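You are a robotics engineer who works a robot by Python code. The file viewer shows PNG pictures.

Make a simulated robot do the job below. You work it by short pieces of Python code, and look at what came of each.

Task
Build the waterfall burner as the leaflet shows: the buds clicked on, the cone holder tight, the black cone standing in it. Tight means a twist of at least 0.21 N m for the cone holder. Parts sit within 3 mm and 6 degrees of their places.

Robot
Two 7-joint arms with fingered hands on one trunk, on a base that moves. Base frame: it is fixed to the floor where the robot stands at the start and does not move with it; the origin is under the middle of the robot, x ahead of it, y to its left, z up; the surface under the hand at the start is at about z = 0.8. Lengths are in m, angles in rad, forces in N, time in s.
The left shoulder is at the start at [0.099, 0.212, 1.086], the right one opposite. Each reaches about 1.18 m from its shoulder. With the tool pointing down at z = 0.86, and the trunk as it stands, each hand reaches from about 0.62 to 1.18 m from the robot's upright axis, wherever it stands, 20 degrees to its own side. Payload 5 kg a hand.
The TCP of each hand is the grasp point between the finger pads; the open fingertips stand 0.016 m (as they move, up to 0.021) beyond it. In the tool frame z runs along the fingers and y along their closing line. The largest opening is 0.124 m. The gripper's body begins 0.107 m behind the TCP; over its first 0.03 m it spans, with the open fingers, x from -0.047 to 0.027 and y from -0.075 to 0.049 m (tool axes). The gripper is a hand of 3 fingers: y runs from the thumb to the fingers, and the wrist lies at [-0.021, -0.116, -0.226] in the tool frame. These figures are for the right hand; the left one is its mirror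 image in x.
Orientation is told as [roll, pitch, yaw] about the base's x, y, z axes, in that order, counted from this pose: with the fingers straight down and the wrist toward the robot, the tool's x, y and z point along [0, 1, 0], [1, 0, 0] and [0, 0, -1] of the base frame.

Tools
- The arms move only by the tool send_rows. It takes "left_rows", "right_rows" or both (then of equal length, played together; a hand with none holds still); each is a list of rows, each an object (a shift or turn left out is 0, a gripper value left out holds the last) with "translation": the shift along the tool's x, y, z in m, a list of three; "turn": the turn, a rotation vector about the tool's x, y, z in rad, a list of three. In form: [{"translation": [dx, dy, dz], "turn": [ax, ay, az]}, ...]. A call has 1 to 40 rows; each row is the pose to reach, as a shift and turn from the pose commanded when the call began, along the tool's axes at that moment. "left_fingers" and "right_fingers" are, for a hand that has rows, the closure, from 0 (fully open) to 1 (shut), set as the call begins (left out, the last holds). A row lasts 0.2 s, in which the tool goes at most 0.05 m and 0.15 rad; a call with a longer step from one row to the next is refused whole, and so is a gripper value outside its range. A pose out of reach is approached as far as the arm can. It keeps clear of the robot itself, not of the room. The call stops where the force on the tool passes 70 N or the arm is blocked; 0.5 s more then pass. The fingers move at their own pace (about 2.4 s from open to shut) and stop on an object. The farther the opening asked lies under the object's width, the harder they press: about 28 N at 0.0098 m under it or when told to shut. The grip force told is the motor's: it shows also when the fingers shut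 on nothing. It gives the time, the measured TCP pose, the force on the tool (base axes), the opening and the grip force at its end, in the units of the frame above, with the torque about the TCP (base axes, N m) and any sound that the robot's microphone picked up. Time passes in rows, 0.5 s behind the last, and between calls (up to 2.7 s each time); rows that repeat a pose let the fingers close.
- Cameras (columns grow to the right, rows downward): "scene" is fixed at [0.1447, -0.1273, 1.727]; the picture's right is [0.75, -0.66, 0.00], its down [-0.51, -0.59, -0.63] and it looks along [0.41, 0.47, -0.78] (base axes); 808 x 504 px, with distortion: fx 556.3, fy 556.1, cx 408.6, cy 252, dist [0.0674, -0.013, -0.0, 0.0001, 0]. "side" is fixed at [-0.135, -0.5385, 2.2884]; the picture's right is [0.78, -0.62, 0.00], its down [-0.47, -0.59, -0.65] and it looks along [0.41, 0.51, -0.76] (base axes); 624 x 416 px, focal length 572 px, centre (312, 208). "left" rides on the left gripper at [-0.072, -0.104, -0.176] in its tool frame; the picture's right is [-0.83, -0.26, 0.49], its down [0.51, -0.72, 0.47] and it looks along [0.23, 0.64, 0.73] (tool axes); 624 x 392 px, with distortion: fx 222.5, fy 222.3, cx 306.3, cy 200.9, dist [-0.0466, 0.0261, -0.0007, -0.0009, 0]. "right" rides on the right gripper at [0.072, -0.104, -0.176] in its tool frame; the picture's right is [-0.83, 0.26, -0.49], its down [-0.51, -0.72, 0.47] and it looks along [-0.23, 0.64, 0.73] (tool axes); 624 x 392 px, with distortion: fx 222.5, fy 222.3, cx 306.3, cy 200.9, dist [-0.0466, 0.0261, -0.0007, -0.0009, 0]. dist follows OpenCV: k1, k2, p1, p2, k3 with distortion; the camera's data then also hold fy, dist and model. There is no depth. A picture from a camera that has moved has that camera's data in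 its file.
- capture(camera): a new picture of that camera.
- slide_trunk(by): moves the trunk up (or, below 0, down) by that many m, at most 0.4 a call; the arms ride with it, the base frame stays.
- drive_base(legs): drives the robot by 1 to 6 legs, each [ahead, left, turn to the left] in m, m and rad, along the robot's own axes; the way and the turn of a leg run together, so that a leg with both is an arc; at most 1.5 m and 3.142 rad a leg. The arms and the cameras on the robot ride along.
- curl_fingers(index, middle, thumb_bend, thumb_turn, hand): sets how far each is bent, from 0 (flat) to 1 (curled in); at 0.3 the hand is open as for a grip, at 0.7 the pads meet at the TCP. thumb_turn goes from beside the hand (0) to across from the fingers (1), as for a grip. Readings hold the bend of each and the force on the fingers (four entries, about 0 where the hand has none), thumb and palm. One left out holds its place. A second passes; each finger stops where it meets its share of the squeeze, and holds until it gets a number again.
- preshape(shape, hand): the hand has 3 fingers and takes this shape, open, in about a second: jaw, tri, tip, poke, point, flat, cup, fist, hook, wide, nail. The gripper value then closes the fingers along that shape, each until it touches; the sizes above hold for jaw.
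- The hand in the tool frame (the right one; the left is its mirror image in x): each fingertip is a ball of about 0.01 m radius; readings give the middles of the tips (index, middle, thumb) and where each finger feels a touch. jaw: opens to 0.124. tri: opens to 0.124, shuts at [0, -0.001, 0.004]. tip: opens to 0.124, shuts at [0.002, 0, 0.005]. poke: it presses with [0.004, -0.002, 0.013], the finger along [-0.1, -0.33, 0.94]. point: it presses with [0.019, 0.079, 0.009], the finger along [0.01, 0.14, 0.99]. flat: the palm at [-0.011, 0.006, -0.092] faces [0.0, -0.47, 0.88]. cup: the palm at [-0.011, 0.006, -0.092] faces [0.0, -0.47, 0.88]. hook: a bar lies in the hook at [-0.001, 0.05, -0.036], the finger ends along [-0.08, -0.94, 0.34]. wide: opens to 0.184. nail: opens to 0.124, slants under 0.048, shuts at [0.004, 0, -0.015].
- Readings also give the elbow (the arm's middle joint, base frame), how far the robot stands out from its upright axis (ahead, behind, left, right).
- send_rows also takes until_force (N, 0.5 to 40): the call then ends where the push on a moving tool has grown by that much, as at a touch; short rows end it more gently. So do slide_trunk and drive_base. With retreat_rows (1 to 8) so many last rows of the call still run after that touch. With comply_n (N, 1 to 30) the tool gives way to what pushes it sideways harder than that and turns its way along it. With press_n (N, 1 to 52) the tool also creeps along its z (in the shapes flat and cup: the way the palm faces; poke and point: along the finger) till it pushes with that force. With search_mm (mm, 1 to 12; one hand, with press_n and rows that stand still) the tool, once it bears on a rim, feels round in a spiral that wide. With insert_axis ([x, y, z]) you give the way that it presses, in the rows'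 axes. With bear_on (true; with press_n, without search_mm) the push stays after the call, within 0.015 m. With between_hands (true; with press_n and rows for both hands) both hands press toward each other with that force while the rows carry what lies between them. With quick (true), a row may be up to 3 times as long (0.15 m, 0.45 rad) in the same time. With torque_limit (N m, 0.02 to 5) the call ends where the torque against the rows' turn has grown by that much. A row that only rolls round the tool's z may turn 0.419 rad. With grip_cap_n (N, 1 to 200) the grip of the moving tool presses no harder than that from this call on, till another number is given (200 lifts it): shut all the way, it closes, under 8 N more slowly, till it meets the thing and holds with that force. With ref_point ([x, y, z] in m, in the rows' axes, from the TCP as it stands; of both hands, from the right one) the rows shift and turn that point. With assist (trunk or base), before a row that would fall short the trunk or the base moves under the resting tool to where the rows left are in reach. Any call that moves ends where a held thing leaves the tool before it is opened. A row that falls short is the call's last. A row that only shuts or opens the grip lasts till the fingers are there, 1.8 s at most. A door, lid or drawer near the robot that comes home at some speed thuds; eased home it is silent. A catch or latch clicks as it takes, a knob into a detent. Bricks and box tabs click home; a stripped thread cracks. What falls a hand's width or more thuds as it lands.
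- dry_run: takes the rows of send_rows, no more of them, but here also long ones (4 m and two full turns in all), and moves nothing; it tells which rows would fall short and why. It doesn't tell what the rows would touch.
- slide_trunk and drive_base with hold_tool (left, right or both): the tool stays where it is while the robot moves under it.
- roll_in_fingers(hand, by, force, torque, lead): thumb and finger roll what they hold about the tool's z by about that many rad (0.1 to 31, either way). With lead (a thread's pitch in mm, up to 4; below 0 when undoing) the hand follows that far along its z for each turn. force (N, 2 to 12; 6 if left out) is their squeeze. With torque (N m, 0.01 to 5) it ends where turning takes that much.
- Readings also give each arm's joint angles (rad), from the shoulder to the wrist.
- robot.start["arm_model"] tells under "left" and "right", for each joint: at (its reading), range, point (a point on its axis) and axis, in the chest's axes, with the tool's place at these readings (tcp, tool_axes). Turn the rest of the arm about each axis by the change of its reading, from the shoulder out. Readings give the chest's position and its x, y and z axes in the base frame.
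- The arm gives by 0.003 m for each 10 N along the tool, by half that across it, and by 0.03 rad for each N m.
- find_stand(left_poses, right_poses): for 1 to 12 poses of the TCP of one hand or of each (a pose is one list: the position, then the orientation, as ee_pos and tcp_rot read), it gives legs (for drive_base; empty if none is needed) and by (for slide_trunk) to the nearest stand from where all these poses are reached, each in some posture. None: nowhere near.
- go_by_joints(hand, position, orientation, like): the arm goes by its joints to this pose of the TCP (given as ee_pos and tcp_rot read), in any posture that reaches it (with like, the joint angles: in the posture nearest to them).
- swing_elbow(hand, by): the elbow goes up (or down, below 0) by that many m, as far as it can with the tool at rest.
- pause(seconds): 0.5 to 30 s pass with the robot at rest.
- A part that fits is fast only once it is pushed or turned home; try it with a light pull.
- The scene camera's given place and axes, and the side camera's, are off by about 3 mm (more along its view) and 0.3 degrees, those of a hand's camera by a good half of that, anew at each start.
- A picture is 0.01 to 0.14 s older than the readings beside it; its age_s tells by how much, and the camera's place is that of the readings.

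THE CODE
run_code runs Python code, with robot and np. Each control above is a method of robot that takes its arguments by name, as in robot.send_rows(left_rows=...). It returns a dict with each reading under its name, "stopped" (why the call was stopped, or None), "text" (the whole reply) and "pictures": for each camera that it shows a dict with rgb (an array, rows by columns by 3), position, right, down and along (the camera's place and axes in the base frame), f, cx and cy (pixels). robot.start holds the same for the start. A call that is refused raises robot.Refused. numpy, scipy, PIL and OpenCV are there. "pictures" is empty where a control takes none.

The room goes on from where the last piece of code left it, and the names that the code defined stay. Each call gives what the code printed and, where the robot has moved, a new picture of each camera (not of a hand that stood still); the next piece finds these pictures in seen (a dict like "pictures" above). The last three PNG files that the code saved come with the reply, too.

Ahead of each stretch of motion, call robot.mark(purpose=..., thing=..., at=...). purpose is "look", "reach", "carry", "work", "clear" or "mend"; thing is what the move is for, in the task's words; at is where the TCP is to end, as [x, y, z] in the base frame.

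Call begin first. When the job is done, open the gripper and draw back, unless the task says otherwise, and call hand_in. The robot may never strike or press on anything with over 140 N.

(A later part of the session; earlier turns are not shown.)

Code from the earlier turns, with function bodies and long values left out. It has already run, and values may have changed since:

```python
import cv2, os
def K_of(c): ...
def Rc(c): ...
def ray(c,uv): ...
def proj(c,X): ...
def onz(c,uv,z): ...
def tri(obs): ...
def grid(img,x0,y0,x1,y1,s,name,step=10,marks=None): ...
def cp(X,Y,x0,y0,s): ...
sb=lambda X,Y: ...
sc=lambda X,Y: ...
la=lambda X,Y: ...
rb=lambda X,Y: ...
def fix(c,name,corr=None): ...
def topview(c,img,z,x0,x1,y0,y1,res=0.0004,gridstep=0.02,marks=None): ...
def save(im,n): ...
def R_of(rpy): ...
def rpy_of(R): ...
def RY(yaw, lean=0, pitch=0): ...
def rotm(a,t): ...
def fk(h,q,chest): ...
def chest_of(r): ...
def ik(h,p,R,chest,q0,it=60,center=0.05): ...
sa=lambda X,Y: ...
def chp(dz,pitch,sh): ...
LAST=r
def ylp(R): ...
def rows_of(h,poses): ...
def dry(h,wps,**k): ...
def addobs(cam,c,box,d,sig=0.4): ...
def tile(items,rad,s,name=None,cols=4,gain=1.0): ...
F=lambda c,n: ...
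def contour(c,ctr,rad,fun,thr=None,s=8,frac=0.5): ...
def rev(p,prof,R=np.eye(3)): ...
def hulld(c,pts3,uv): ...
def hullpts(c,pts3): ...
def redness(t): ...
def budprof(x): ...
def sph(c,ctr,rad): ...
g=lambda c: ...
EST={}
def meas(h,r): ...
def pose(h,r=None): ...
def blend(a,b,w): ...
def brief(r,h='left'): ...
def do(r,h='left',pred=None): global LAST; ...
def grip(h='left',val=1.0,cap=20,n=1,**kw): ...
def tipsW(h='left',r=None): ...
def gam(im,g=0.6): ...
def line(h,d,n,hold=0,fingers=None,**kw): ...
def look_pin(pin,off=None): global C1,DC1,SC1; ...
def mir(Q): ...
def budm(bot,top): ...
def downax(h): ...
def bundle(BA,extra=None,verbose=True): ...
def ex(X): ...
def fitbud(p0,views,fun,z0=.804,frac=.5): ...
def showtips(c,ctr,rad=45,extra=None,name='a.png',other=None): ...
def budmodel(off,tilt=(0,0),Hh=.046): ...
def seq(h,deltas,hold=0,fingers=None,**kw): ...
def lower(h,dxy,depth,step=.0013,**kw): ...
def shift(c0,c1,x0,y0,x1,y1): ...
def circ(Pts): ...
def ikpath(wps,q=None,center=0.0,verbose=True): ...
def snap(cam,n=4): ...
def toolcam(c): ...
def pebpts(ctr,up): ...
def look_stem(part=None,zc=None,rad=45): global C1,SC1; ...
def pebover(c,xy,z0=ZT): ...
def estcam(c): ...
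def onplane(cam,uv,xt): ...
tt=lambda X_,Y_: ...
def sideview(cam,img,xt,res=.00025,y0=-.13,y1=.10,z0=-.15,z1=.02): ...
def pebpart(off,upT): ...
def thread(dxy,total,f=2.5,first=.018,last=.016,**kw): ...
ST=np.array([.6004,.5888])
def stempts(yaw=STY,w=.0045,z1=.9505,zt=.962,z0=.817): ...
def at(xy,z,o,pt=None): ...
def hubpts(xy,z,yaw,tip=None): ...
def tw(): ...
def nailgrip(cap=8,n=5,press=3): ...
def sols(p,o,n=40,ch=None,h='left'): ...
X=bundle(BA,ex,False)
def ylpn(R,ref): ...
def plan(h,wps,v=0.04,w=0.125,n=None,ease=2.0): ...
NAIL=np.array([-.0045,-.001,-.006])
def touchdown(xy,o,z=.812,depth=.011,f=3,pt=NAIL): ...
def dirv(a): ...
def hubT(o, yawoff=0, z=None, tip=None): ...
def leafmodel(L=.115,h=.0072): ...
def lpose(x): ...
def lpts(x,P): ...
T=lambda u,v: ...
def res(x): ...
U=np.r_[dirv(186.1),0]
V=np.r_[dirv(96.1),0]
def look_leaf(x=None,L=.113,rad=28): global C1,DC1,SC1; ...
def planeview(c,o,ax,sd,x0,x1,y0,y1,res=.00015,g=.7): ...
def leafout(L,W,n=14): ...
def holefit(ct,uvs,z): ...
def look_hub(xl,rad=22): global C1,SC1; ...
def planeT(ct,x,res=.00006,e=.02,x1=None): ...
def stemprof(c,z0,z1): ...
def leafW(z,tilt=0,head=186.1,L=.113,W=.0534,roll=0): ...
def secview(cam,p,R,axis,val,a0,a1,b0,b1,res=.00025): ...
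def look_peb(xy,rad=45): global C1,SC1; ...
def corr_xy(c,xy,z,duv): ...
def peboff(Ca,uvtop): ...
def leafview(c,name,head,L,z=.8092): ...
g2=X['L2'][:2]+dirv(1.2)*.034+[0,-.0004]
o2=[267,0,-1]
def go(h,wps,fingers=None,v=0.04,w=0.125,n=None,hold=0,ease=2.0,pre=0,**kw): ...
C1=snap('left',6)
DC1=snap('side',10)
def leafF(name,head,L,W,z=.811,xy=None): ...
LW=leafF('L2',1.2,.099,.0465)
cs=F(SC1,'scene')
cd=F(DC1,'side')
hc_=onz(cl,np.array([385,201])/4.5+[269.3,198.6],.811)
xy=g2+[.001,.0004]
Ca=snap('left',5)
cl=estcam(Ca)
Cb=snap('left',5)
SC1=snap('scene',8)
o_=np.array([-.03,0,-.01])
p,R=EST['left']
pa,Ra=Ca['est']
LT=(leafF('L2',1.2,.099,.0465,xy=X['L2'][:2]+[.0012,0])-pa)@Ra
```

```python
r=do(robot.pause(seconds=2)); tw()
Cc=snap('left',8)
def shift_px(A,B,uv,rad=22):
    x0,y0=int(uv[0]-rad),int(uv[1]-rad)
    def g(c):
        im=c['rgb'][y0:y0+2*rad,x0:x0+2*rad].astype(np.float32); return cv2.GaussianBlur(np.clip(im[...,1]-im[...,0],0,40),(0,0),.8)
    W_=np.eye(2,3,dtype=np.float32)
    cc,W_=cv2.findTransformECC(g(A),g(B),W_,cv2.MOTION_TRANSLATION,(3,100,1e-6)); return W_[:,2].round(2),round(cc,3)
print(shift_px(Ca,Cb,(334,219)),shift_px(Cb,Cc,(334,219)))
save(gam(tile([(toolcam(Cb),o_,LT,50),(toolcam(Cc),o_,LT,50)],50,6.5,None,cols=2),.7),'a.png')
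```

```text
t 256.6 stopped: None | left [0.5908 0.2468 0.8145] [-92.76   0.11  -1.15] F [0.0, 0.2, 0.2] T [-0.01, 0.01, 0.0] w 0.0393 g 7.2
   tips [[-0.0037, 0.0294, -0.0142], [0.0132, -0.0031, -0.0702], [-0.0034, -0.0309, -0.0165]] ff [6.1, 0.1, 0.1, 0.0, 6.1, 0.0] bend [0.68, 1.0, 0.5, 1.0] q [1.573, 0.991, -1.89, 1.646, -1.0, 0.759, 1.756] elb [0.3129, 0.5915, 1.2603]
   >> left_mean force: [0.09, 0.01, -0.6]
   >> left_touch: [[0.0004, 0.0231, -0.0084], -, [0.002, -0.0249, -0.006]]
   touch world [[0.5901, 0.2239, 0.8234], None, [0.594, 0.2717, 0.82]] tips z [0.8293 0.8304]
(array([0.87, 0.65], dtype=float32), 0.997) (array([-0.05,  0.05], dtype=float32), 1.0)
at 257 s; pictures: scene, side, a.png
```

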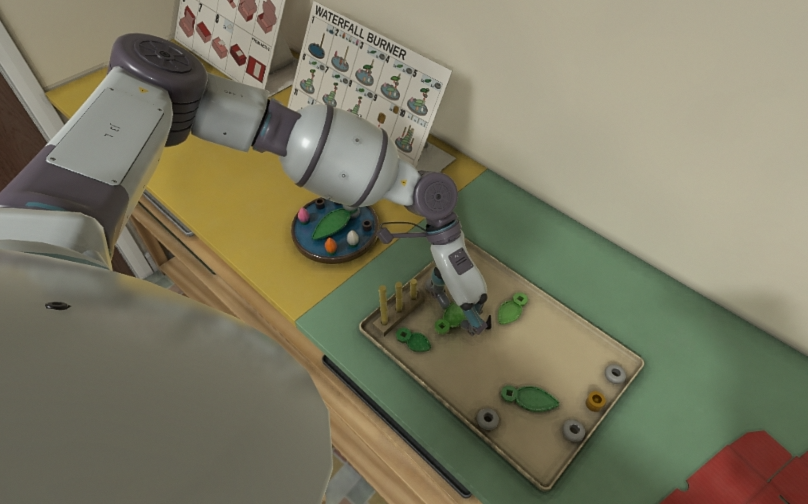

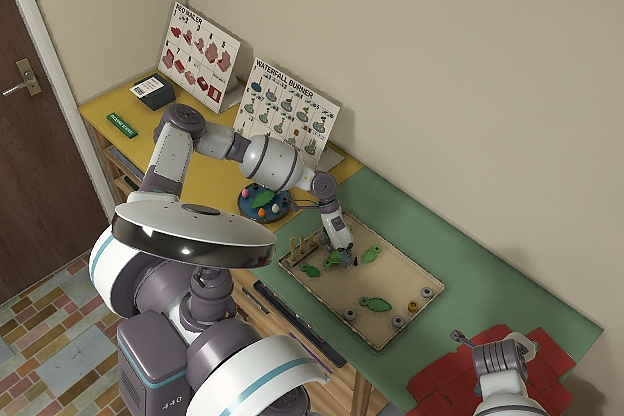

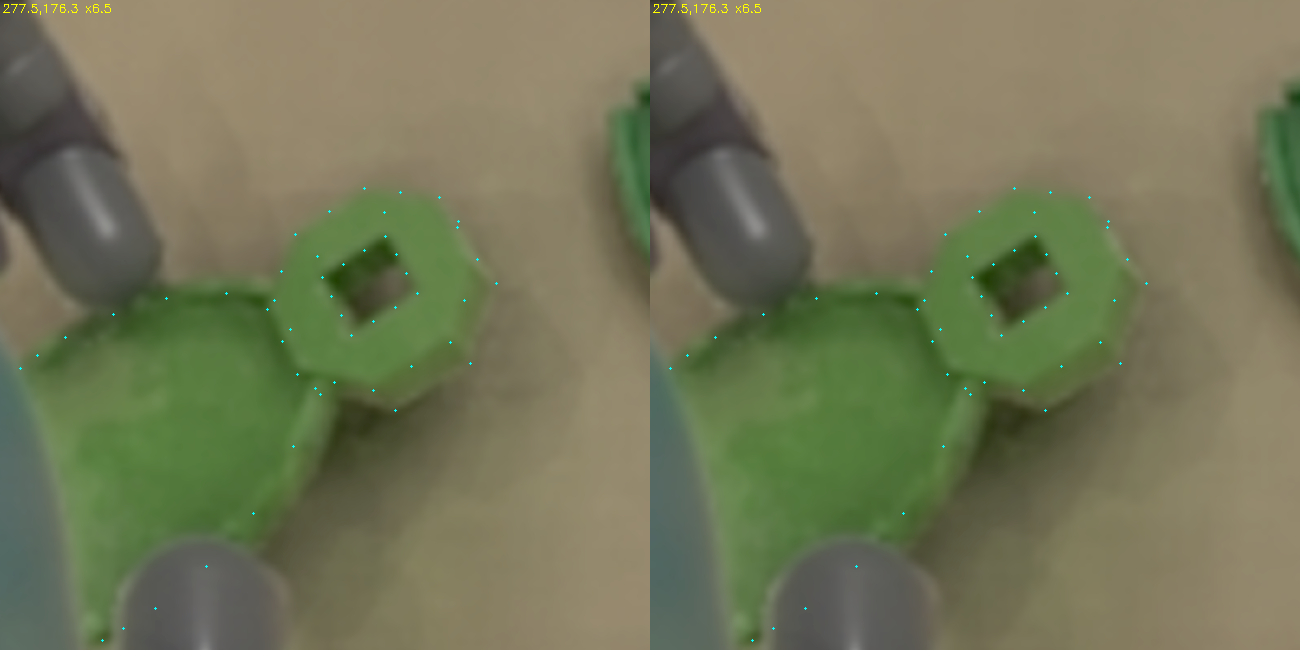

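```python
uv=(np.array([(975,282),(1040,237),(1065,287),(1003,330)])-[650,0])/6.5+[277.5,176.3]
hc,ha=holefit(toolcam(Cc),uv,-.0097)
xl=[hc[0],hc[1],hc[2],0,0,-4]; off=hc+[0,0,.0073]
o1=[92.1,0,-1.1]; p,R=EST['left']
tgt=at(ST+V[:2]*-.0005,.9665,o1,off); print(tgt)
wp=[(p+[0,0,.05],[267.2,0,-1.1]),(np.array([.615,.28,.935]),[235,0,-1.1]),(np.array([.62,.40,.98]),[160,0,-1.1]),(np.array([.578,.53,.985]),[102,0,-1.1]),(tgt+[0,-.004,.008],o1),(tgt,o1)]
ikpath([('a',p_,o_) for p_,o_ in wp]); dry('left',wp,v=.028,w=.105,ease=3)
```

```text
hole [-0.0379  0.0023 -0.0097] yaw -4.9 side [0.0097 0.01   0.0093 0.0096]
[0.5627 0.5847 0.9641]
a err 0.7981 margin 0.00 [ 1.92 -0.4   2.28  1.72 -1.41 -1.55  3.  ] elbow [0.48 0.05 1.36]
a err 0.0935 margin 0.00 [ 1.93 -0.4   2.13  1.54 -1.75 -1.72  3.  ] elbow [0.49 0.05 1.37]
a err 0.0072 margin 0.00 [ 2.06 -0.4   2.24  1.52 -2.52 -1.3   2.12] elbow [0.48 0.05 1.43]
a err 0.0043 margin 0.00 [ 2.24 -0.29  2.4   1.89 -2.79 -0.33  1.31] elbow [0.47 0.1  1.51]
a err 0.0000 margin 0.00 [ 2.26 -0.14  2.44  1.92 -2.86 -0.11  1.14] elbow [0.48 0.17 1.52]
a err 0.0000 margin 0.00 [ 2.25 -0.13  2.44  1.91 -2.86 -0.1   1.14] elbow [0.48 0.17 1.52]
35 rows: every row is in reach
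left fingertips at the last pose, as now bent (base frame): [[0.566, 0.614, 0.979], [0.55, 0.579, 1.035], [0.567, 0.553, 0.98]]
at 257 s; pictures: scene, side
```

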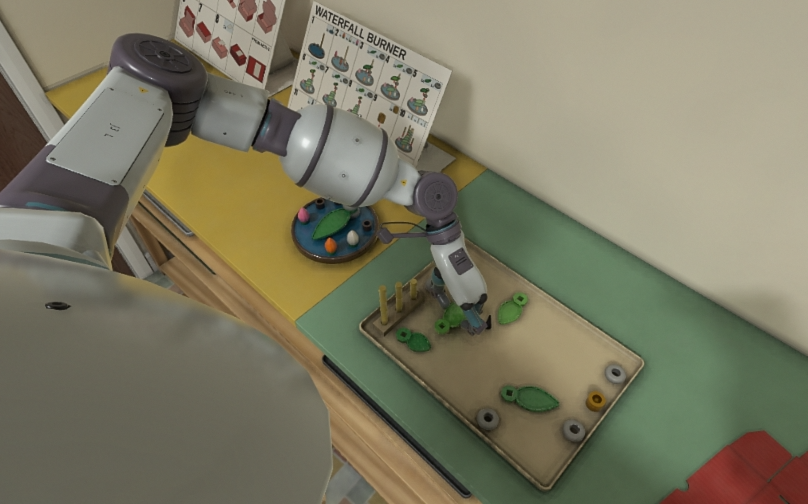

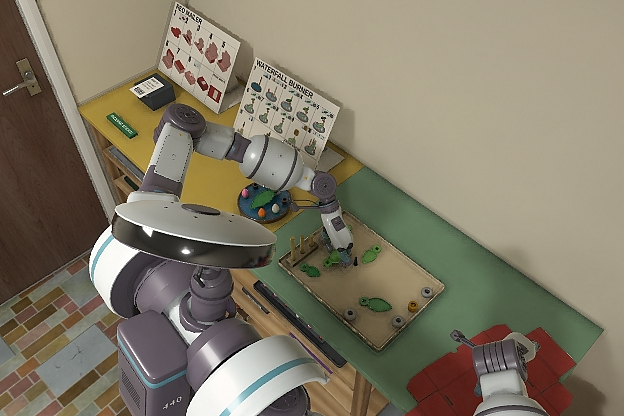

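```python
def ikpath(wps,q=None,center=0.0,verbose=True):
    q=np.array(LAST['left_joint angles'] if q is None else q); ch=chest_of(LAST); W=[np.r_[EST['left'][0],ylpn(EST['left'][1],wps[0][2][0])]]
    for nm,p,o in wps:
        w=np.r_[p,list(o)+[0]*(3-len(o))]; mg=9;em=0
        for t in np.linspace(0,1,13)[1:]:
            x=W[-1]*(1-t)+w*t
            q,e,m,el=ik('left',x[:3],RY(*x[3:]),ch,q,it=14,center=center); mg=min(mg,m); em=max(em,e)
        W.append(w); print(nm,'err %.4f margin %.2f'%(em,mg),q.round(2),'elbow',el.round(2))
o1=[91.8,0,-1.1]; tgt=at(ST+V[:2]*-.0005,.9665,o1,off); wp[-1]=(tgt,o1); wp[-2]=(tgt+[0,-.004,.008],o1)
r=go('left',wp,v=.028,w=.105,ease=3,hold=1); tw()
look_hub(xl)
print(shift_px(Cc,C1,(334,219)))
```

```text
t 264.2 stopped: None | left [0.5622 0.584  0.9643] [91.9 -0.  -1.2] F [0.3, -0.3, -1.1] T [-0.02, -0.05, -0.01] w 0.0391 g 7.0
   tips [[-0.0037, 0.0294, -0.0142], [0.0132, -0.0031, -0.0702], [-0.0034, -0.0309, -0.0165]] ff [5.8, 0.0, 0.1, 0.1, 5.7, 0.0] bend [0.68, 1.0, 0.5, 1.0] q [2.025, 1.299, -2.159, 1.901, -2.169, 1.613, -0.841] elb [0.1891, 0.6629, 1.3577]
   >> left_touch: [[0.0006, 0.0227, -0.0077], -, [0.0021, -0.0245, -0.0065]]
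   touch world [[0.5611, 0.6069, 0.9723], None, [0.5611, 0.5597, 0.9702]] tips z [0.979  0.9801]
hole bottom u,v,z 0.0003 -0.0009 0.9666
(array([0.8 , 1.49], dtype=float32), 0.966)
at 264 s; pictures: scene, left, side, a.png
```

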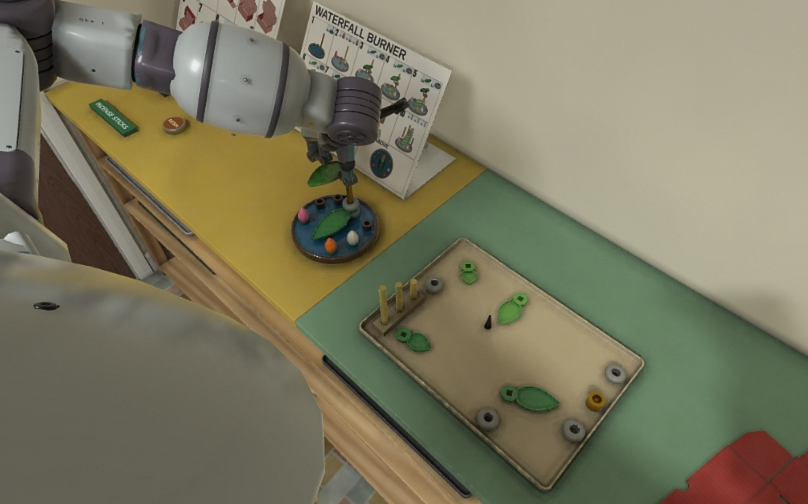

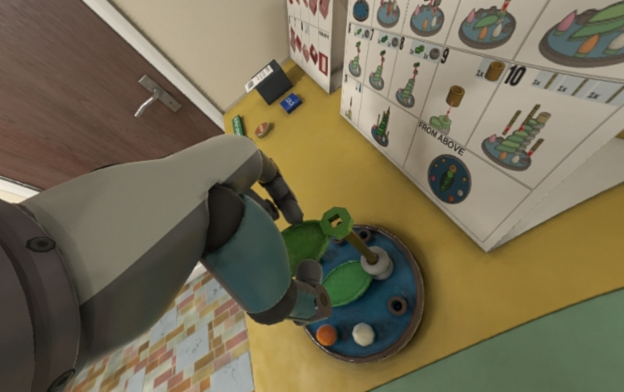

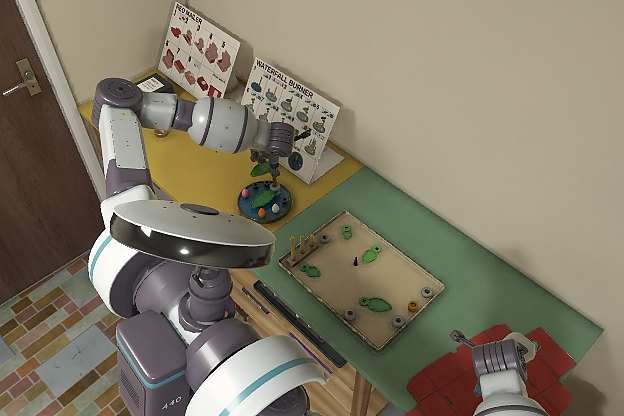

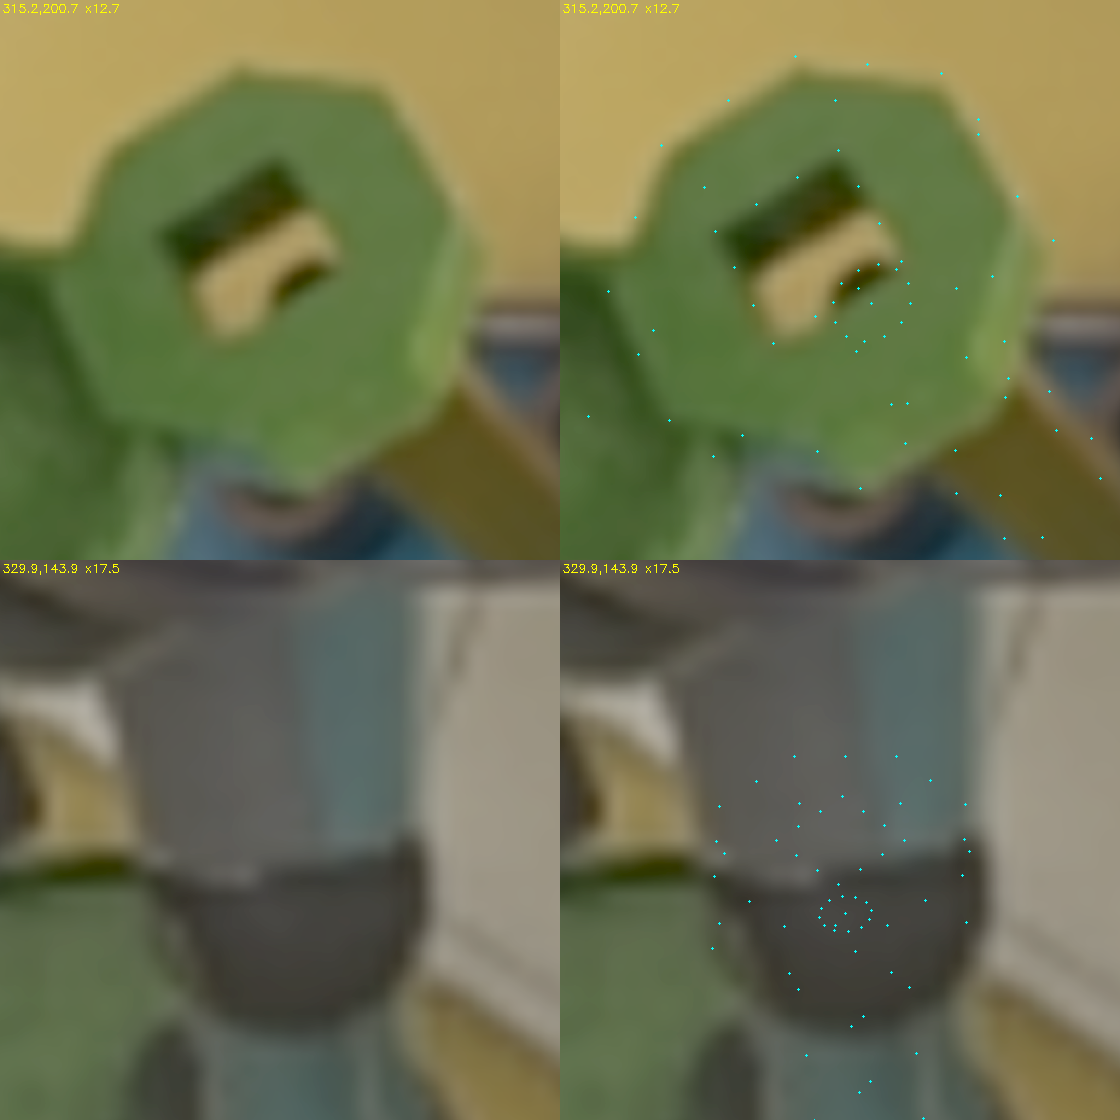

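```python
d=V*.0009-U*.0003
r=seq('left',[d-[0,0,z] for z in (.001,.003,.005,.007,.0085,.010,.011)],until_force=2.5)
look_hub(xl,rad=18)
```

```text
t 265.9 stopped: None | left [0.5633 0.5857 0.9538] [91.9 -0.  -1.2] F [0.3, 0.4, -1.3] T [-0.03, -0.03, 0.04] w 0.0391 g 7.3
   tips [[-0.0037, 0.0294, -0.0142], [0.0132, -0.0031, -0.0702], [-0.0034, -0.0309, -0.0165]] ff [5.8, 0.1, 0.0, 0.1, 5.8, 0.0] bend [0.68, 1.0, 0.5, 1.0] q [1.958, 1.3, -2.105, 1.89, -2.189, 1.609, -0.84] elb [0.1883, 0.6623, 1.3522]
   >> left_touch: [[-0.0004, 0.0237, -0.0084], -, [0.0024, -0.0235, -0.0061]]
hole bottom u,v,z -0.0004 0.0002 0.9559
at 266 s; pictures: scene, left, side, a.png
```

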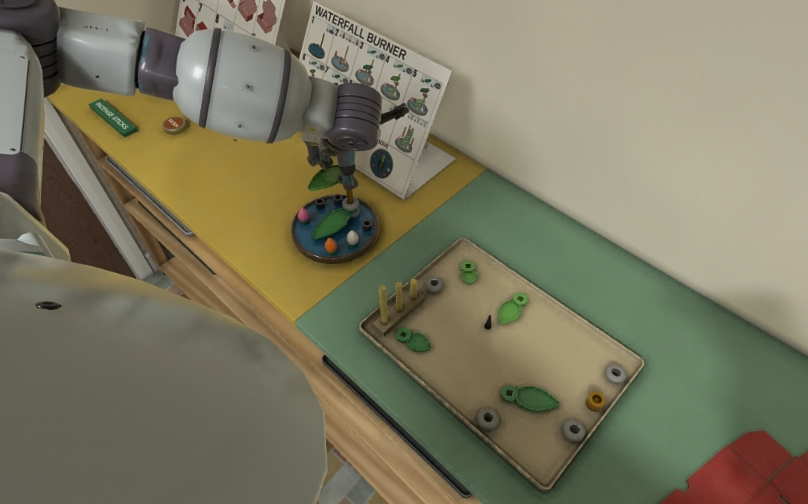

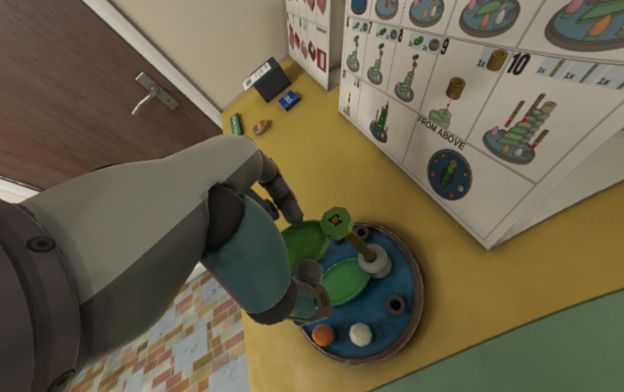

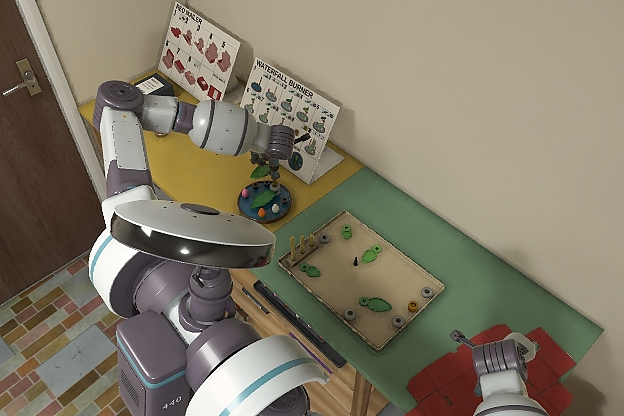

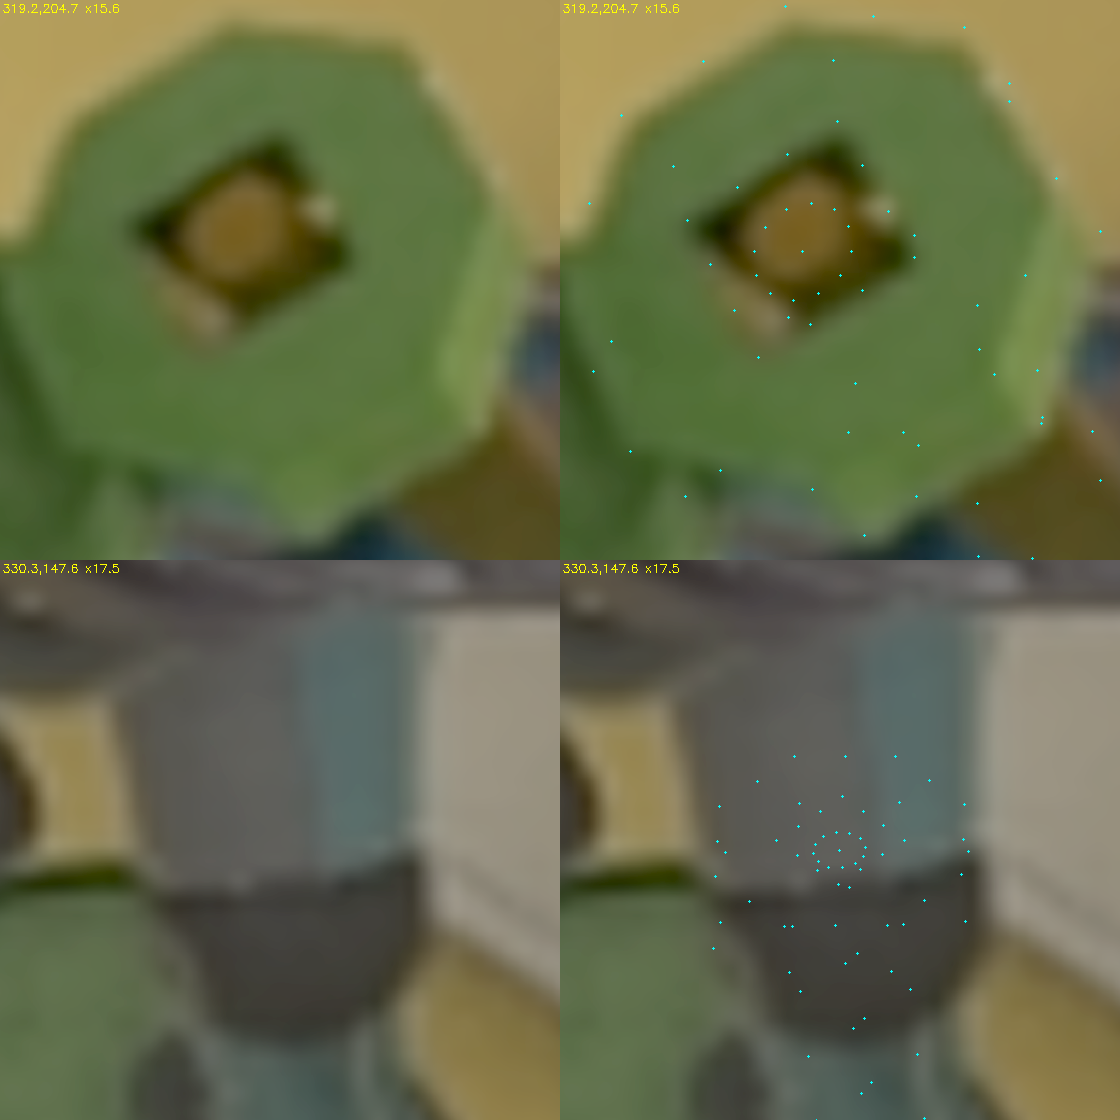

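```python
d=V*.0012
r=seq('left',[d*.6-[0,0,.0005],d-[0,0,.001],d-[0,0,.0015]])
look_hub(xl,rad=18)
```

```text
t 266.7 stopped: None | left [0.5629 0.5857 0.9522] [91.9 -0.  -1.2] F [-0.1, 0.1, -1.0] T [-0.04, 0.01, 0.01] w 0.0391 g 7.1
   tips [[-0.0037, 0.0294, -0.0142], [0.0132, -0.0031, -0.0702], [-0.0034, -0.0309, -0.0165]] ff [5.8, 0.0, 0.0, 0.0, 5.8, 0.0] bend [0.68, 1.0, 0.5, 1.0] q [1.957, 1.3, -2.105, 1.888, -2.189, 1.606, -0.841] elb [0.1909, 0.663, 1.3476]
   >> left_touch: [[-0.0003, 0.0229, -0.0082], -, [0.0021, -0.0238, -0.006]]
hole bottom u,v,z -0.0004 0.0009 0.9545
at 267 s; pictures: scene, side, a.png
```

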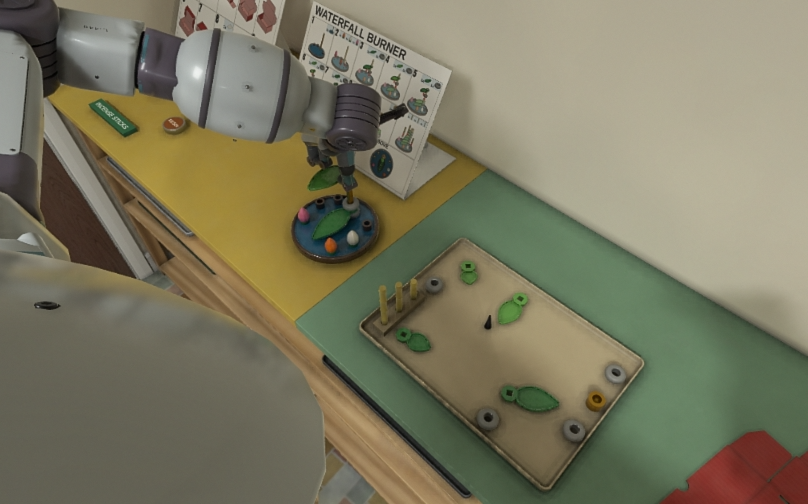

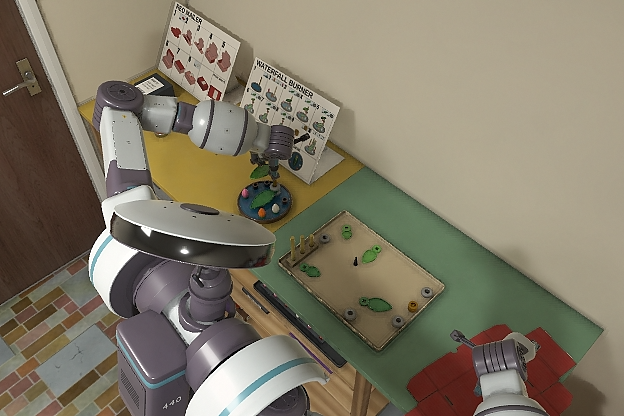

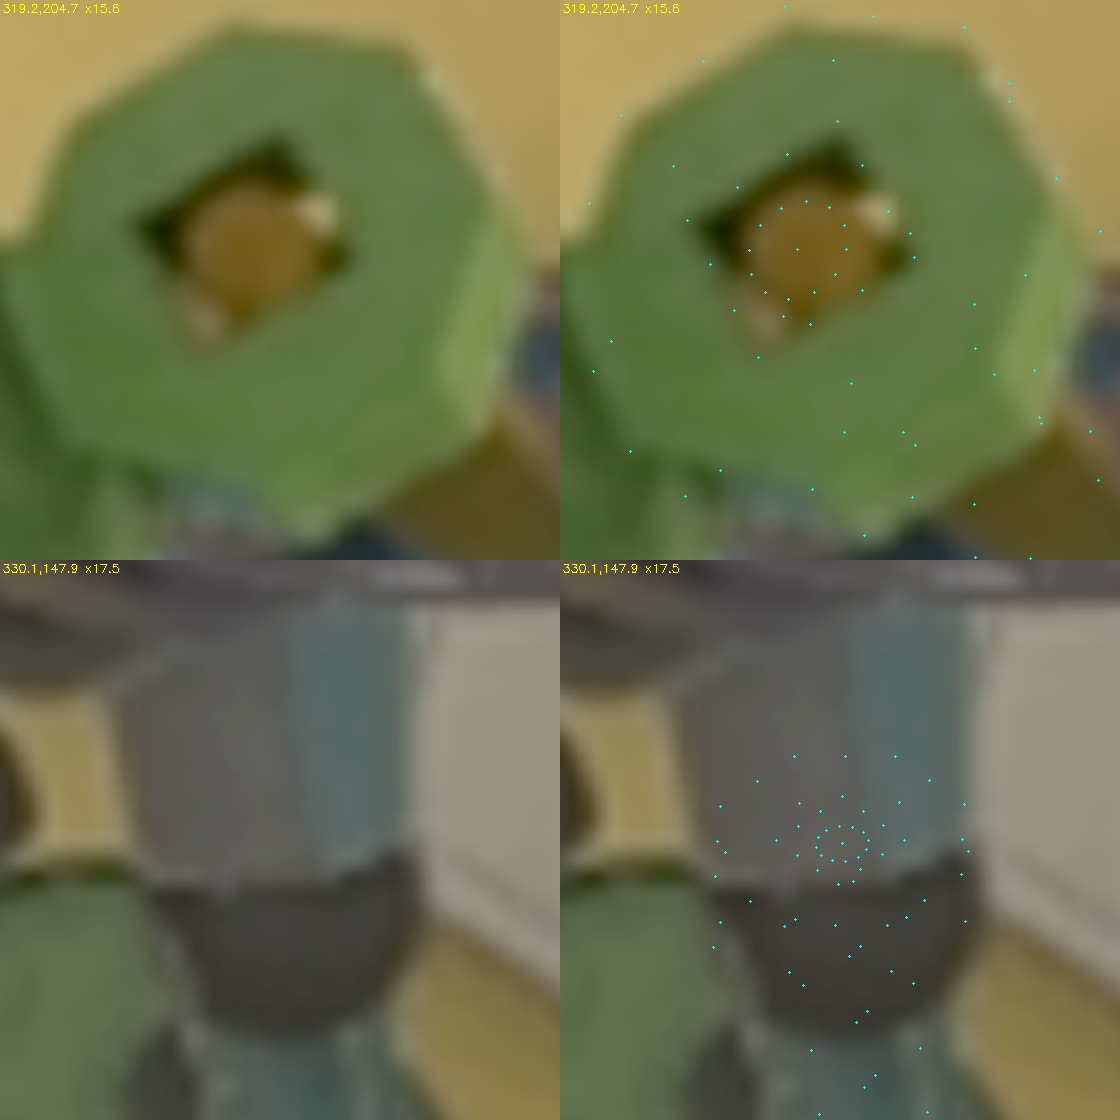

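```python
Cprev=C1
r=seq('left',[-U*.0002-[0,0,z] for z in np.arange(1,8)*.00086])
look_hub(xl,rad=18)
```

```text
t 268.4 stopped: None | left [0.5643 0.5872 0.9465] [91.9 -0.  -1.2] F [-0.1, -0.5, -0.5] T [-0.05, -0.01, 0.0] w 0.0388 g 7.2
   tips [[-0.0038, 0.0301, -0.0135], [0.0132, -0.0031, -0.0702], [-0.0022, -0.0306, -0.0159]] ff [6.2, 0.0, 0.0, 0.1, 6.1, 0.1] bend [0.67, 1.0, 0.5, 1.0] q [1.944, 1.295, -2.107, 1.881, -2.192, 1.597, -0.834] elb [0.1931, 0.6626, 1.3489]
   >> left_touch: [[0.0, 0.0234, -0.0083], -, [0.0026, -0.023, -0.0057]]
hole bottom u,v,z -0.0012 0.0013 0.9487
at 268 s; pictures: scene, left, side, a.png
```

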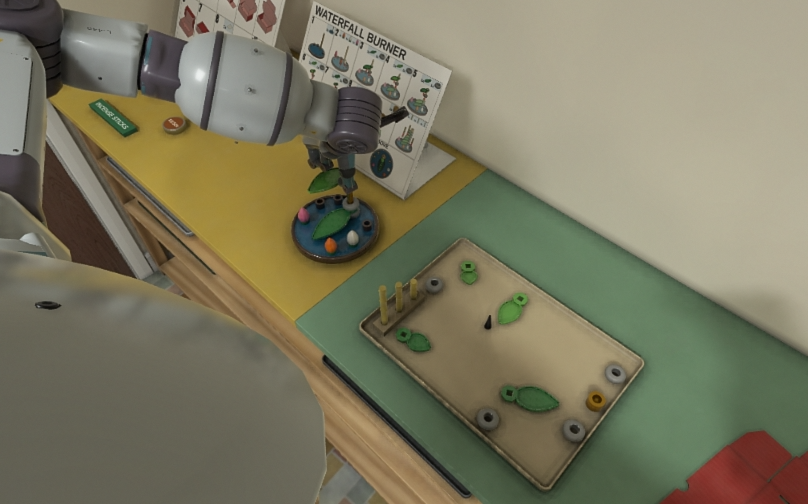

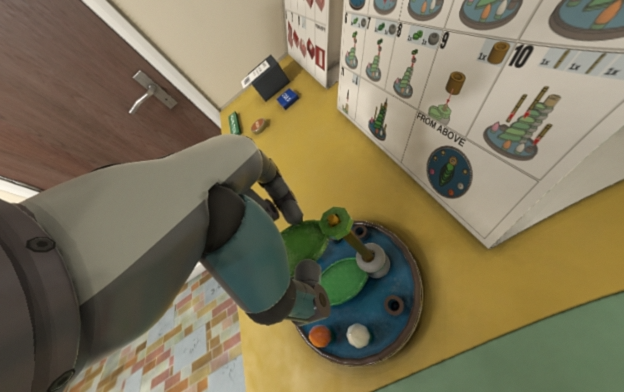

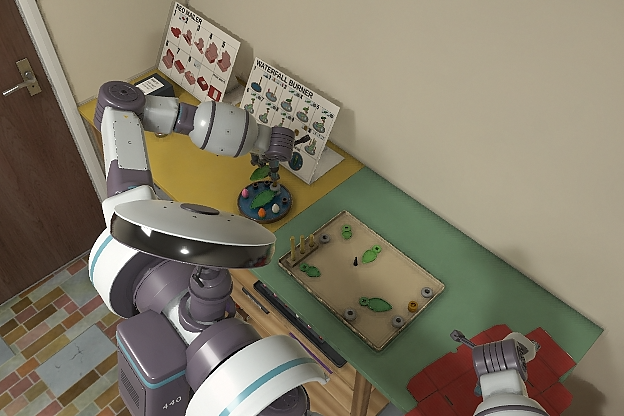

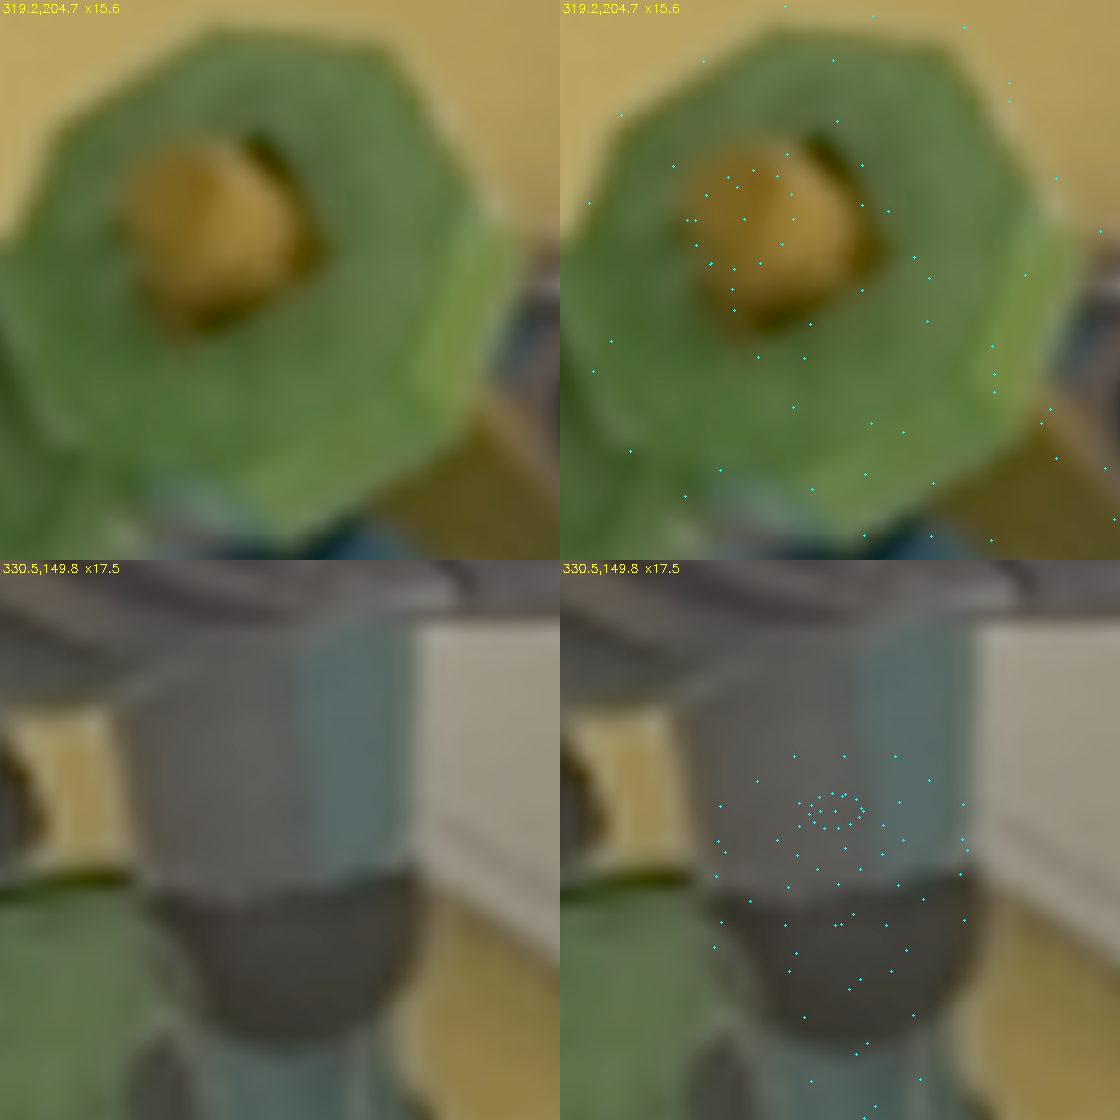

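```python
r=seq('left',[U*.0009*min(1,(k+1)/2)-[0,0,z] for k,z in enumerate(np.arange(1,9)*.00115)],until_force=2.5); tw()
look_hub(xl,rad=24)
```

```text
t 269.9 stopped: stopped in row 5 (left hand): the force on the tool changed by as much as was asked; the commanded pose now lies on the row's line, as far along as the tool got | left [0.5628 0.5869 0.9433] [91.62 -0.11 -1.26] F [1.0, -0.1, -0.2] T [0.01, 0.0, -0.01] w 0.0387 g 7.1
   tips [[-0.0038, 0.0301, -0.0135], [0.0132, -0.0031, -0.0702], [-0.0028, -0.0308, -0.0166]] ff [6.6, 0.0, 0.0, 0.0, 6.5, 0.0] bend [0.67, 1.0, 0.5, 1.0] q [1.939, 1.295, -2.108, 1.881, -2.199, 1.588, -0.836] elb [0.193, 0.6642, 1.3459]
   >> left_touch: [[0.0008, 0.0241, -0.0069], -, [0.002, -0.0226, -0.0062]]
   >> stopped in row 5 (left hand): the force on the tool changed by as much as was asked; the commanded pose now lies on the row's line, as far along as the tool got
   touch world [[0.5613, 0.6108, 0.9507], None, [0.5615, 0.5641, 0.949]] tips z [0.9575 0.9592]
hole bottom u,v,z -0.0004 0.0014 0.9457
at 270 s; pictures: scene, left, side, a.png
```

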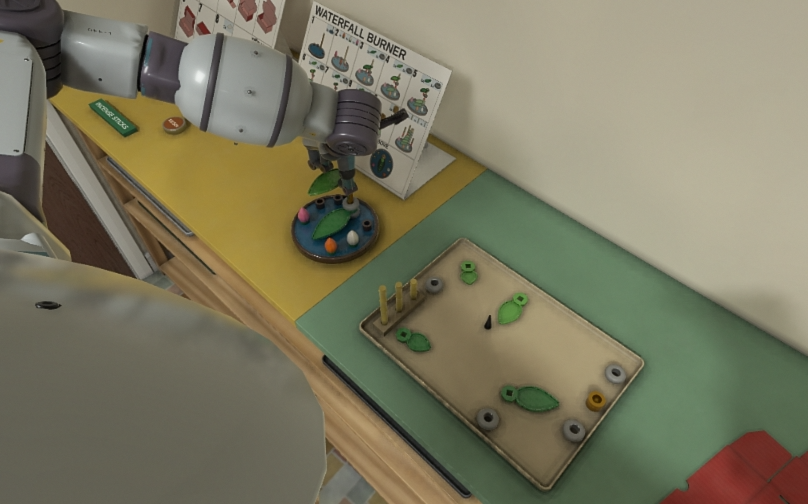

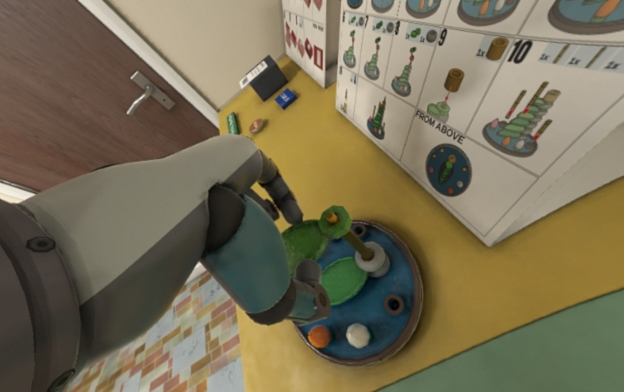

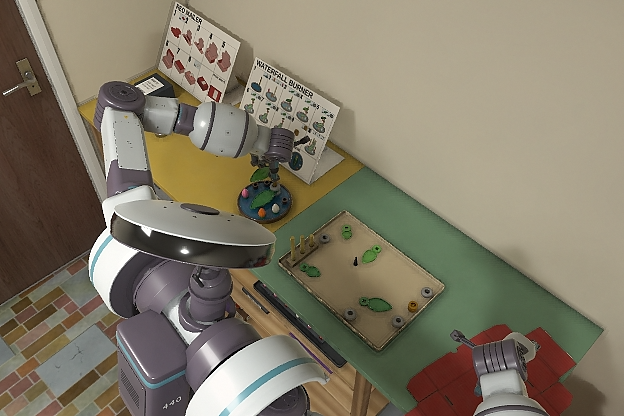

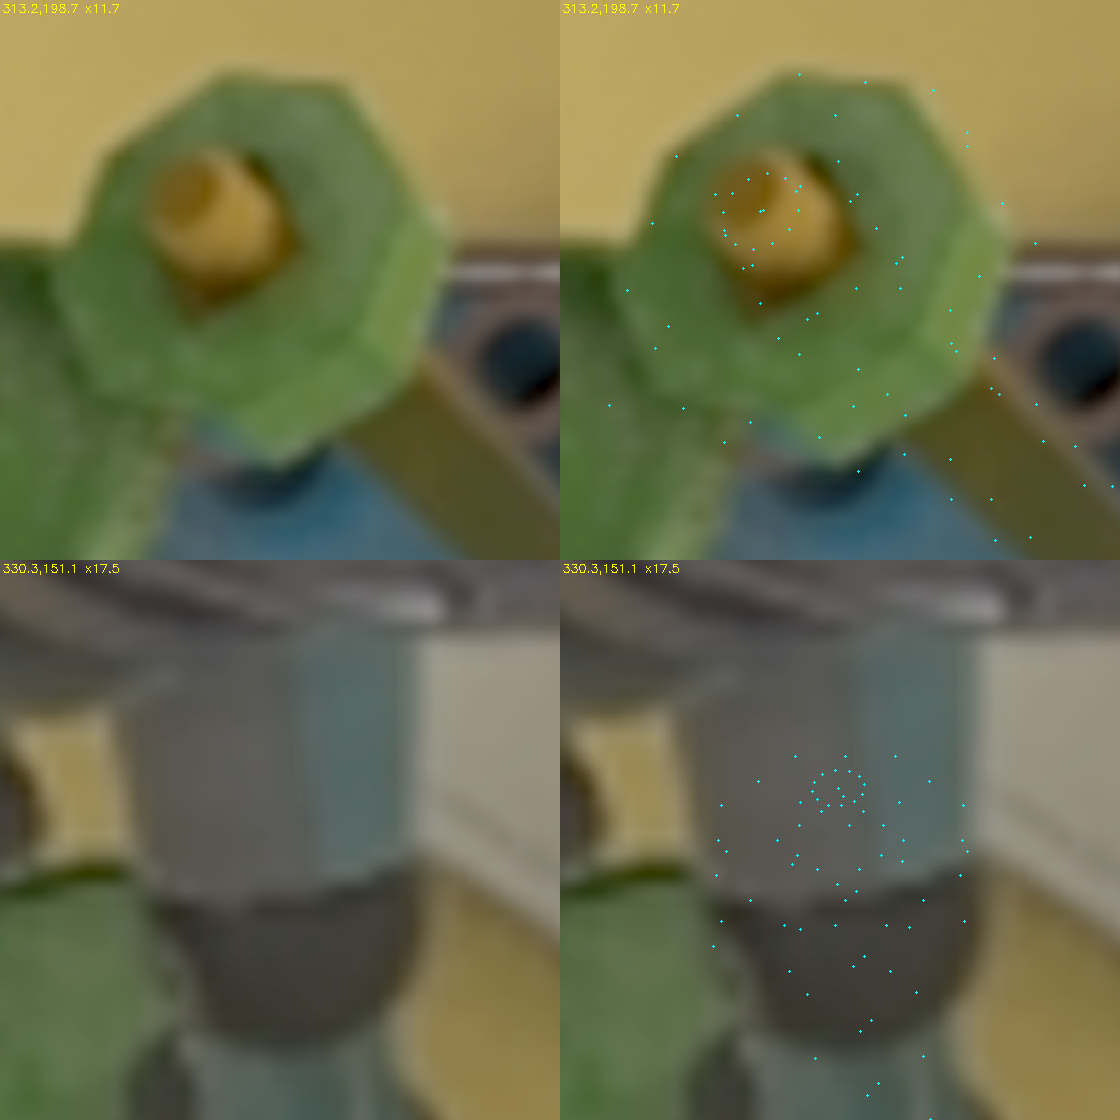

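```python
p,R=EST['left']
BB=np.array([-.003,-.001,-.0155])
o3=[96.1,20,-1]
robot.mark(purpose='work',thing='second leaf',at=at(ST-U[:2]*.0015,.860+.011,o3,BB).round(4).tolist())
r=go('left',[(p+[0,0,.014],[92.5,2,-1])],fingers=0.60,v=.007,pre=2,ease=1)
pre=at(ST+U[:2]*.019,.976,o3,BB)
r=go('left',[(pre,o3)],fingers=0.93,v=.01,w=.08,hold=1)
C1=snap('left',6); SC1=snap('scene',8); cl=estcam(C1); cs=F(SC1,'scene')
zt=.9545; LW=np.vstack([leafW(zt,9,L=.099,W=.0465),stempts()])
save(gam(tile([(cl,np.r_[ST,zt],LW,32),(cl,np.r_[ST,zt],None,32),(cs,np.r_[ST,zt]+U*.03,LW,36)],32,8,None,cols=3),.7),'a.png')
```

```text
t 272.2 stopped: None | left [0.5617 0.587  0.9577] [92.5   2.23 -0.92] F [-0.1, 0.7, -0.4] T [0.0, -0.02, -0.05] w 0.0494 g 0.1
   tips [[-0.0027, 0.0348, -0.0128], [0.0128, -0.0046, -0.0572], [-0.0032, -0.0367, -0.0143]] ff [0.0, 0.0, 0.1, 0.0, 0.1, 0.1] bend [0.63, 0.93, 0.43, 1.0] q [1.951, 1.323, -2.091, 1.913, -2.213, 1.597, -0.812] elb [0.1788, 0.6691, 1.3462]
t 274.1 stopped: None | left [0.5842 0.5883 0.9599] [96.   19.99 -0.91] F [-0.2, -0.4, 0.0] T [-0.02, 0.0, 0.01] w 0.0104 g 0.0
   tips [[-0.0057, 0.0139, -0.0149], [0.0129, -0.0042, -0.058], [-0.0036, -0.0161, -0.0173]] ff [0.0, 0.0, 0.0, 0.0, 0.0, 0.1] bend [0.74, 0.93, 0.5, 1.0] q [1.897, 1.377, -2.073, 1.995, -2.431, 1.492, -0.527] elb [0.1527, 0.6741, 1.3384]
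at 274 s; pictures: scene, left, side, a.png
```

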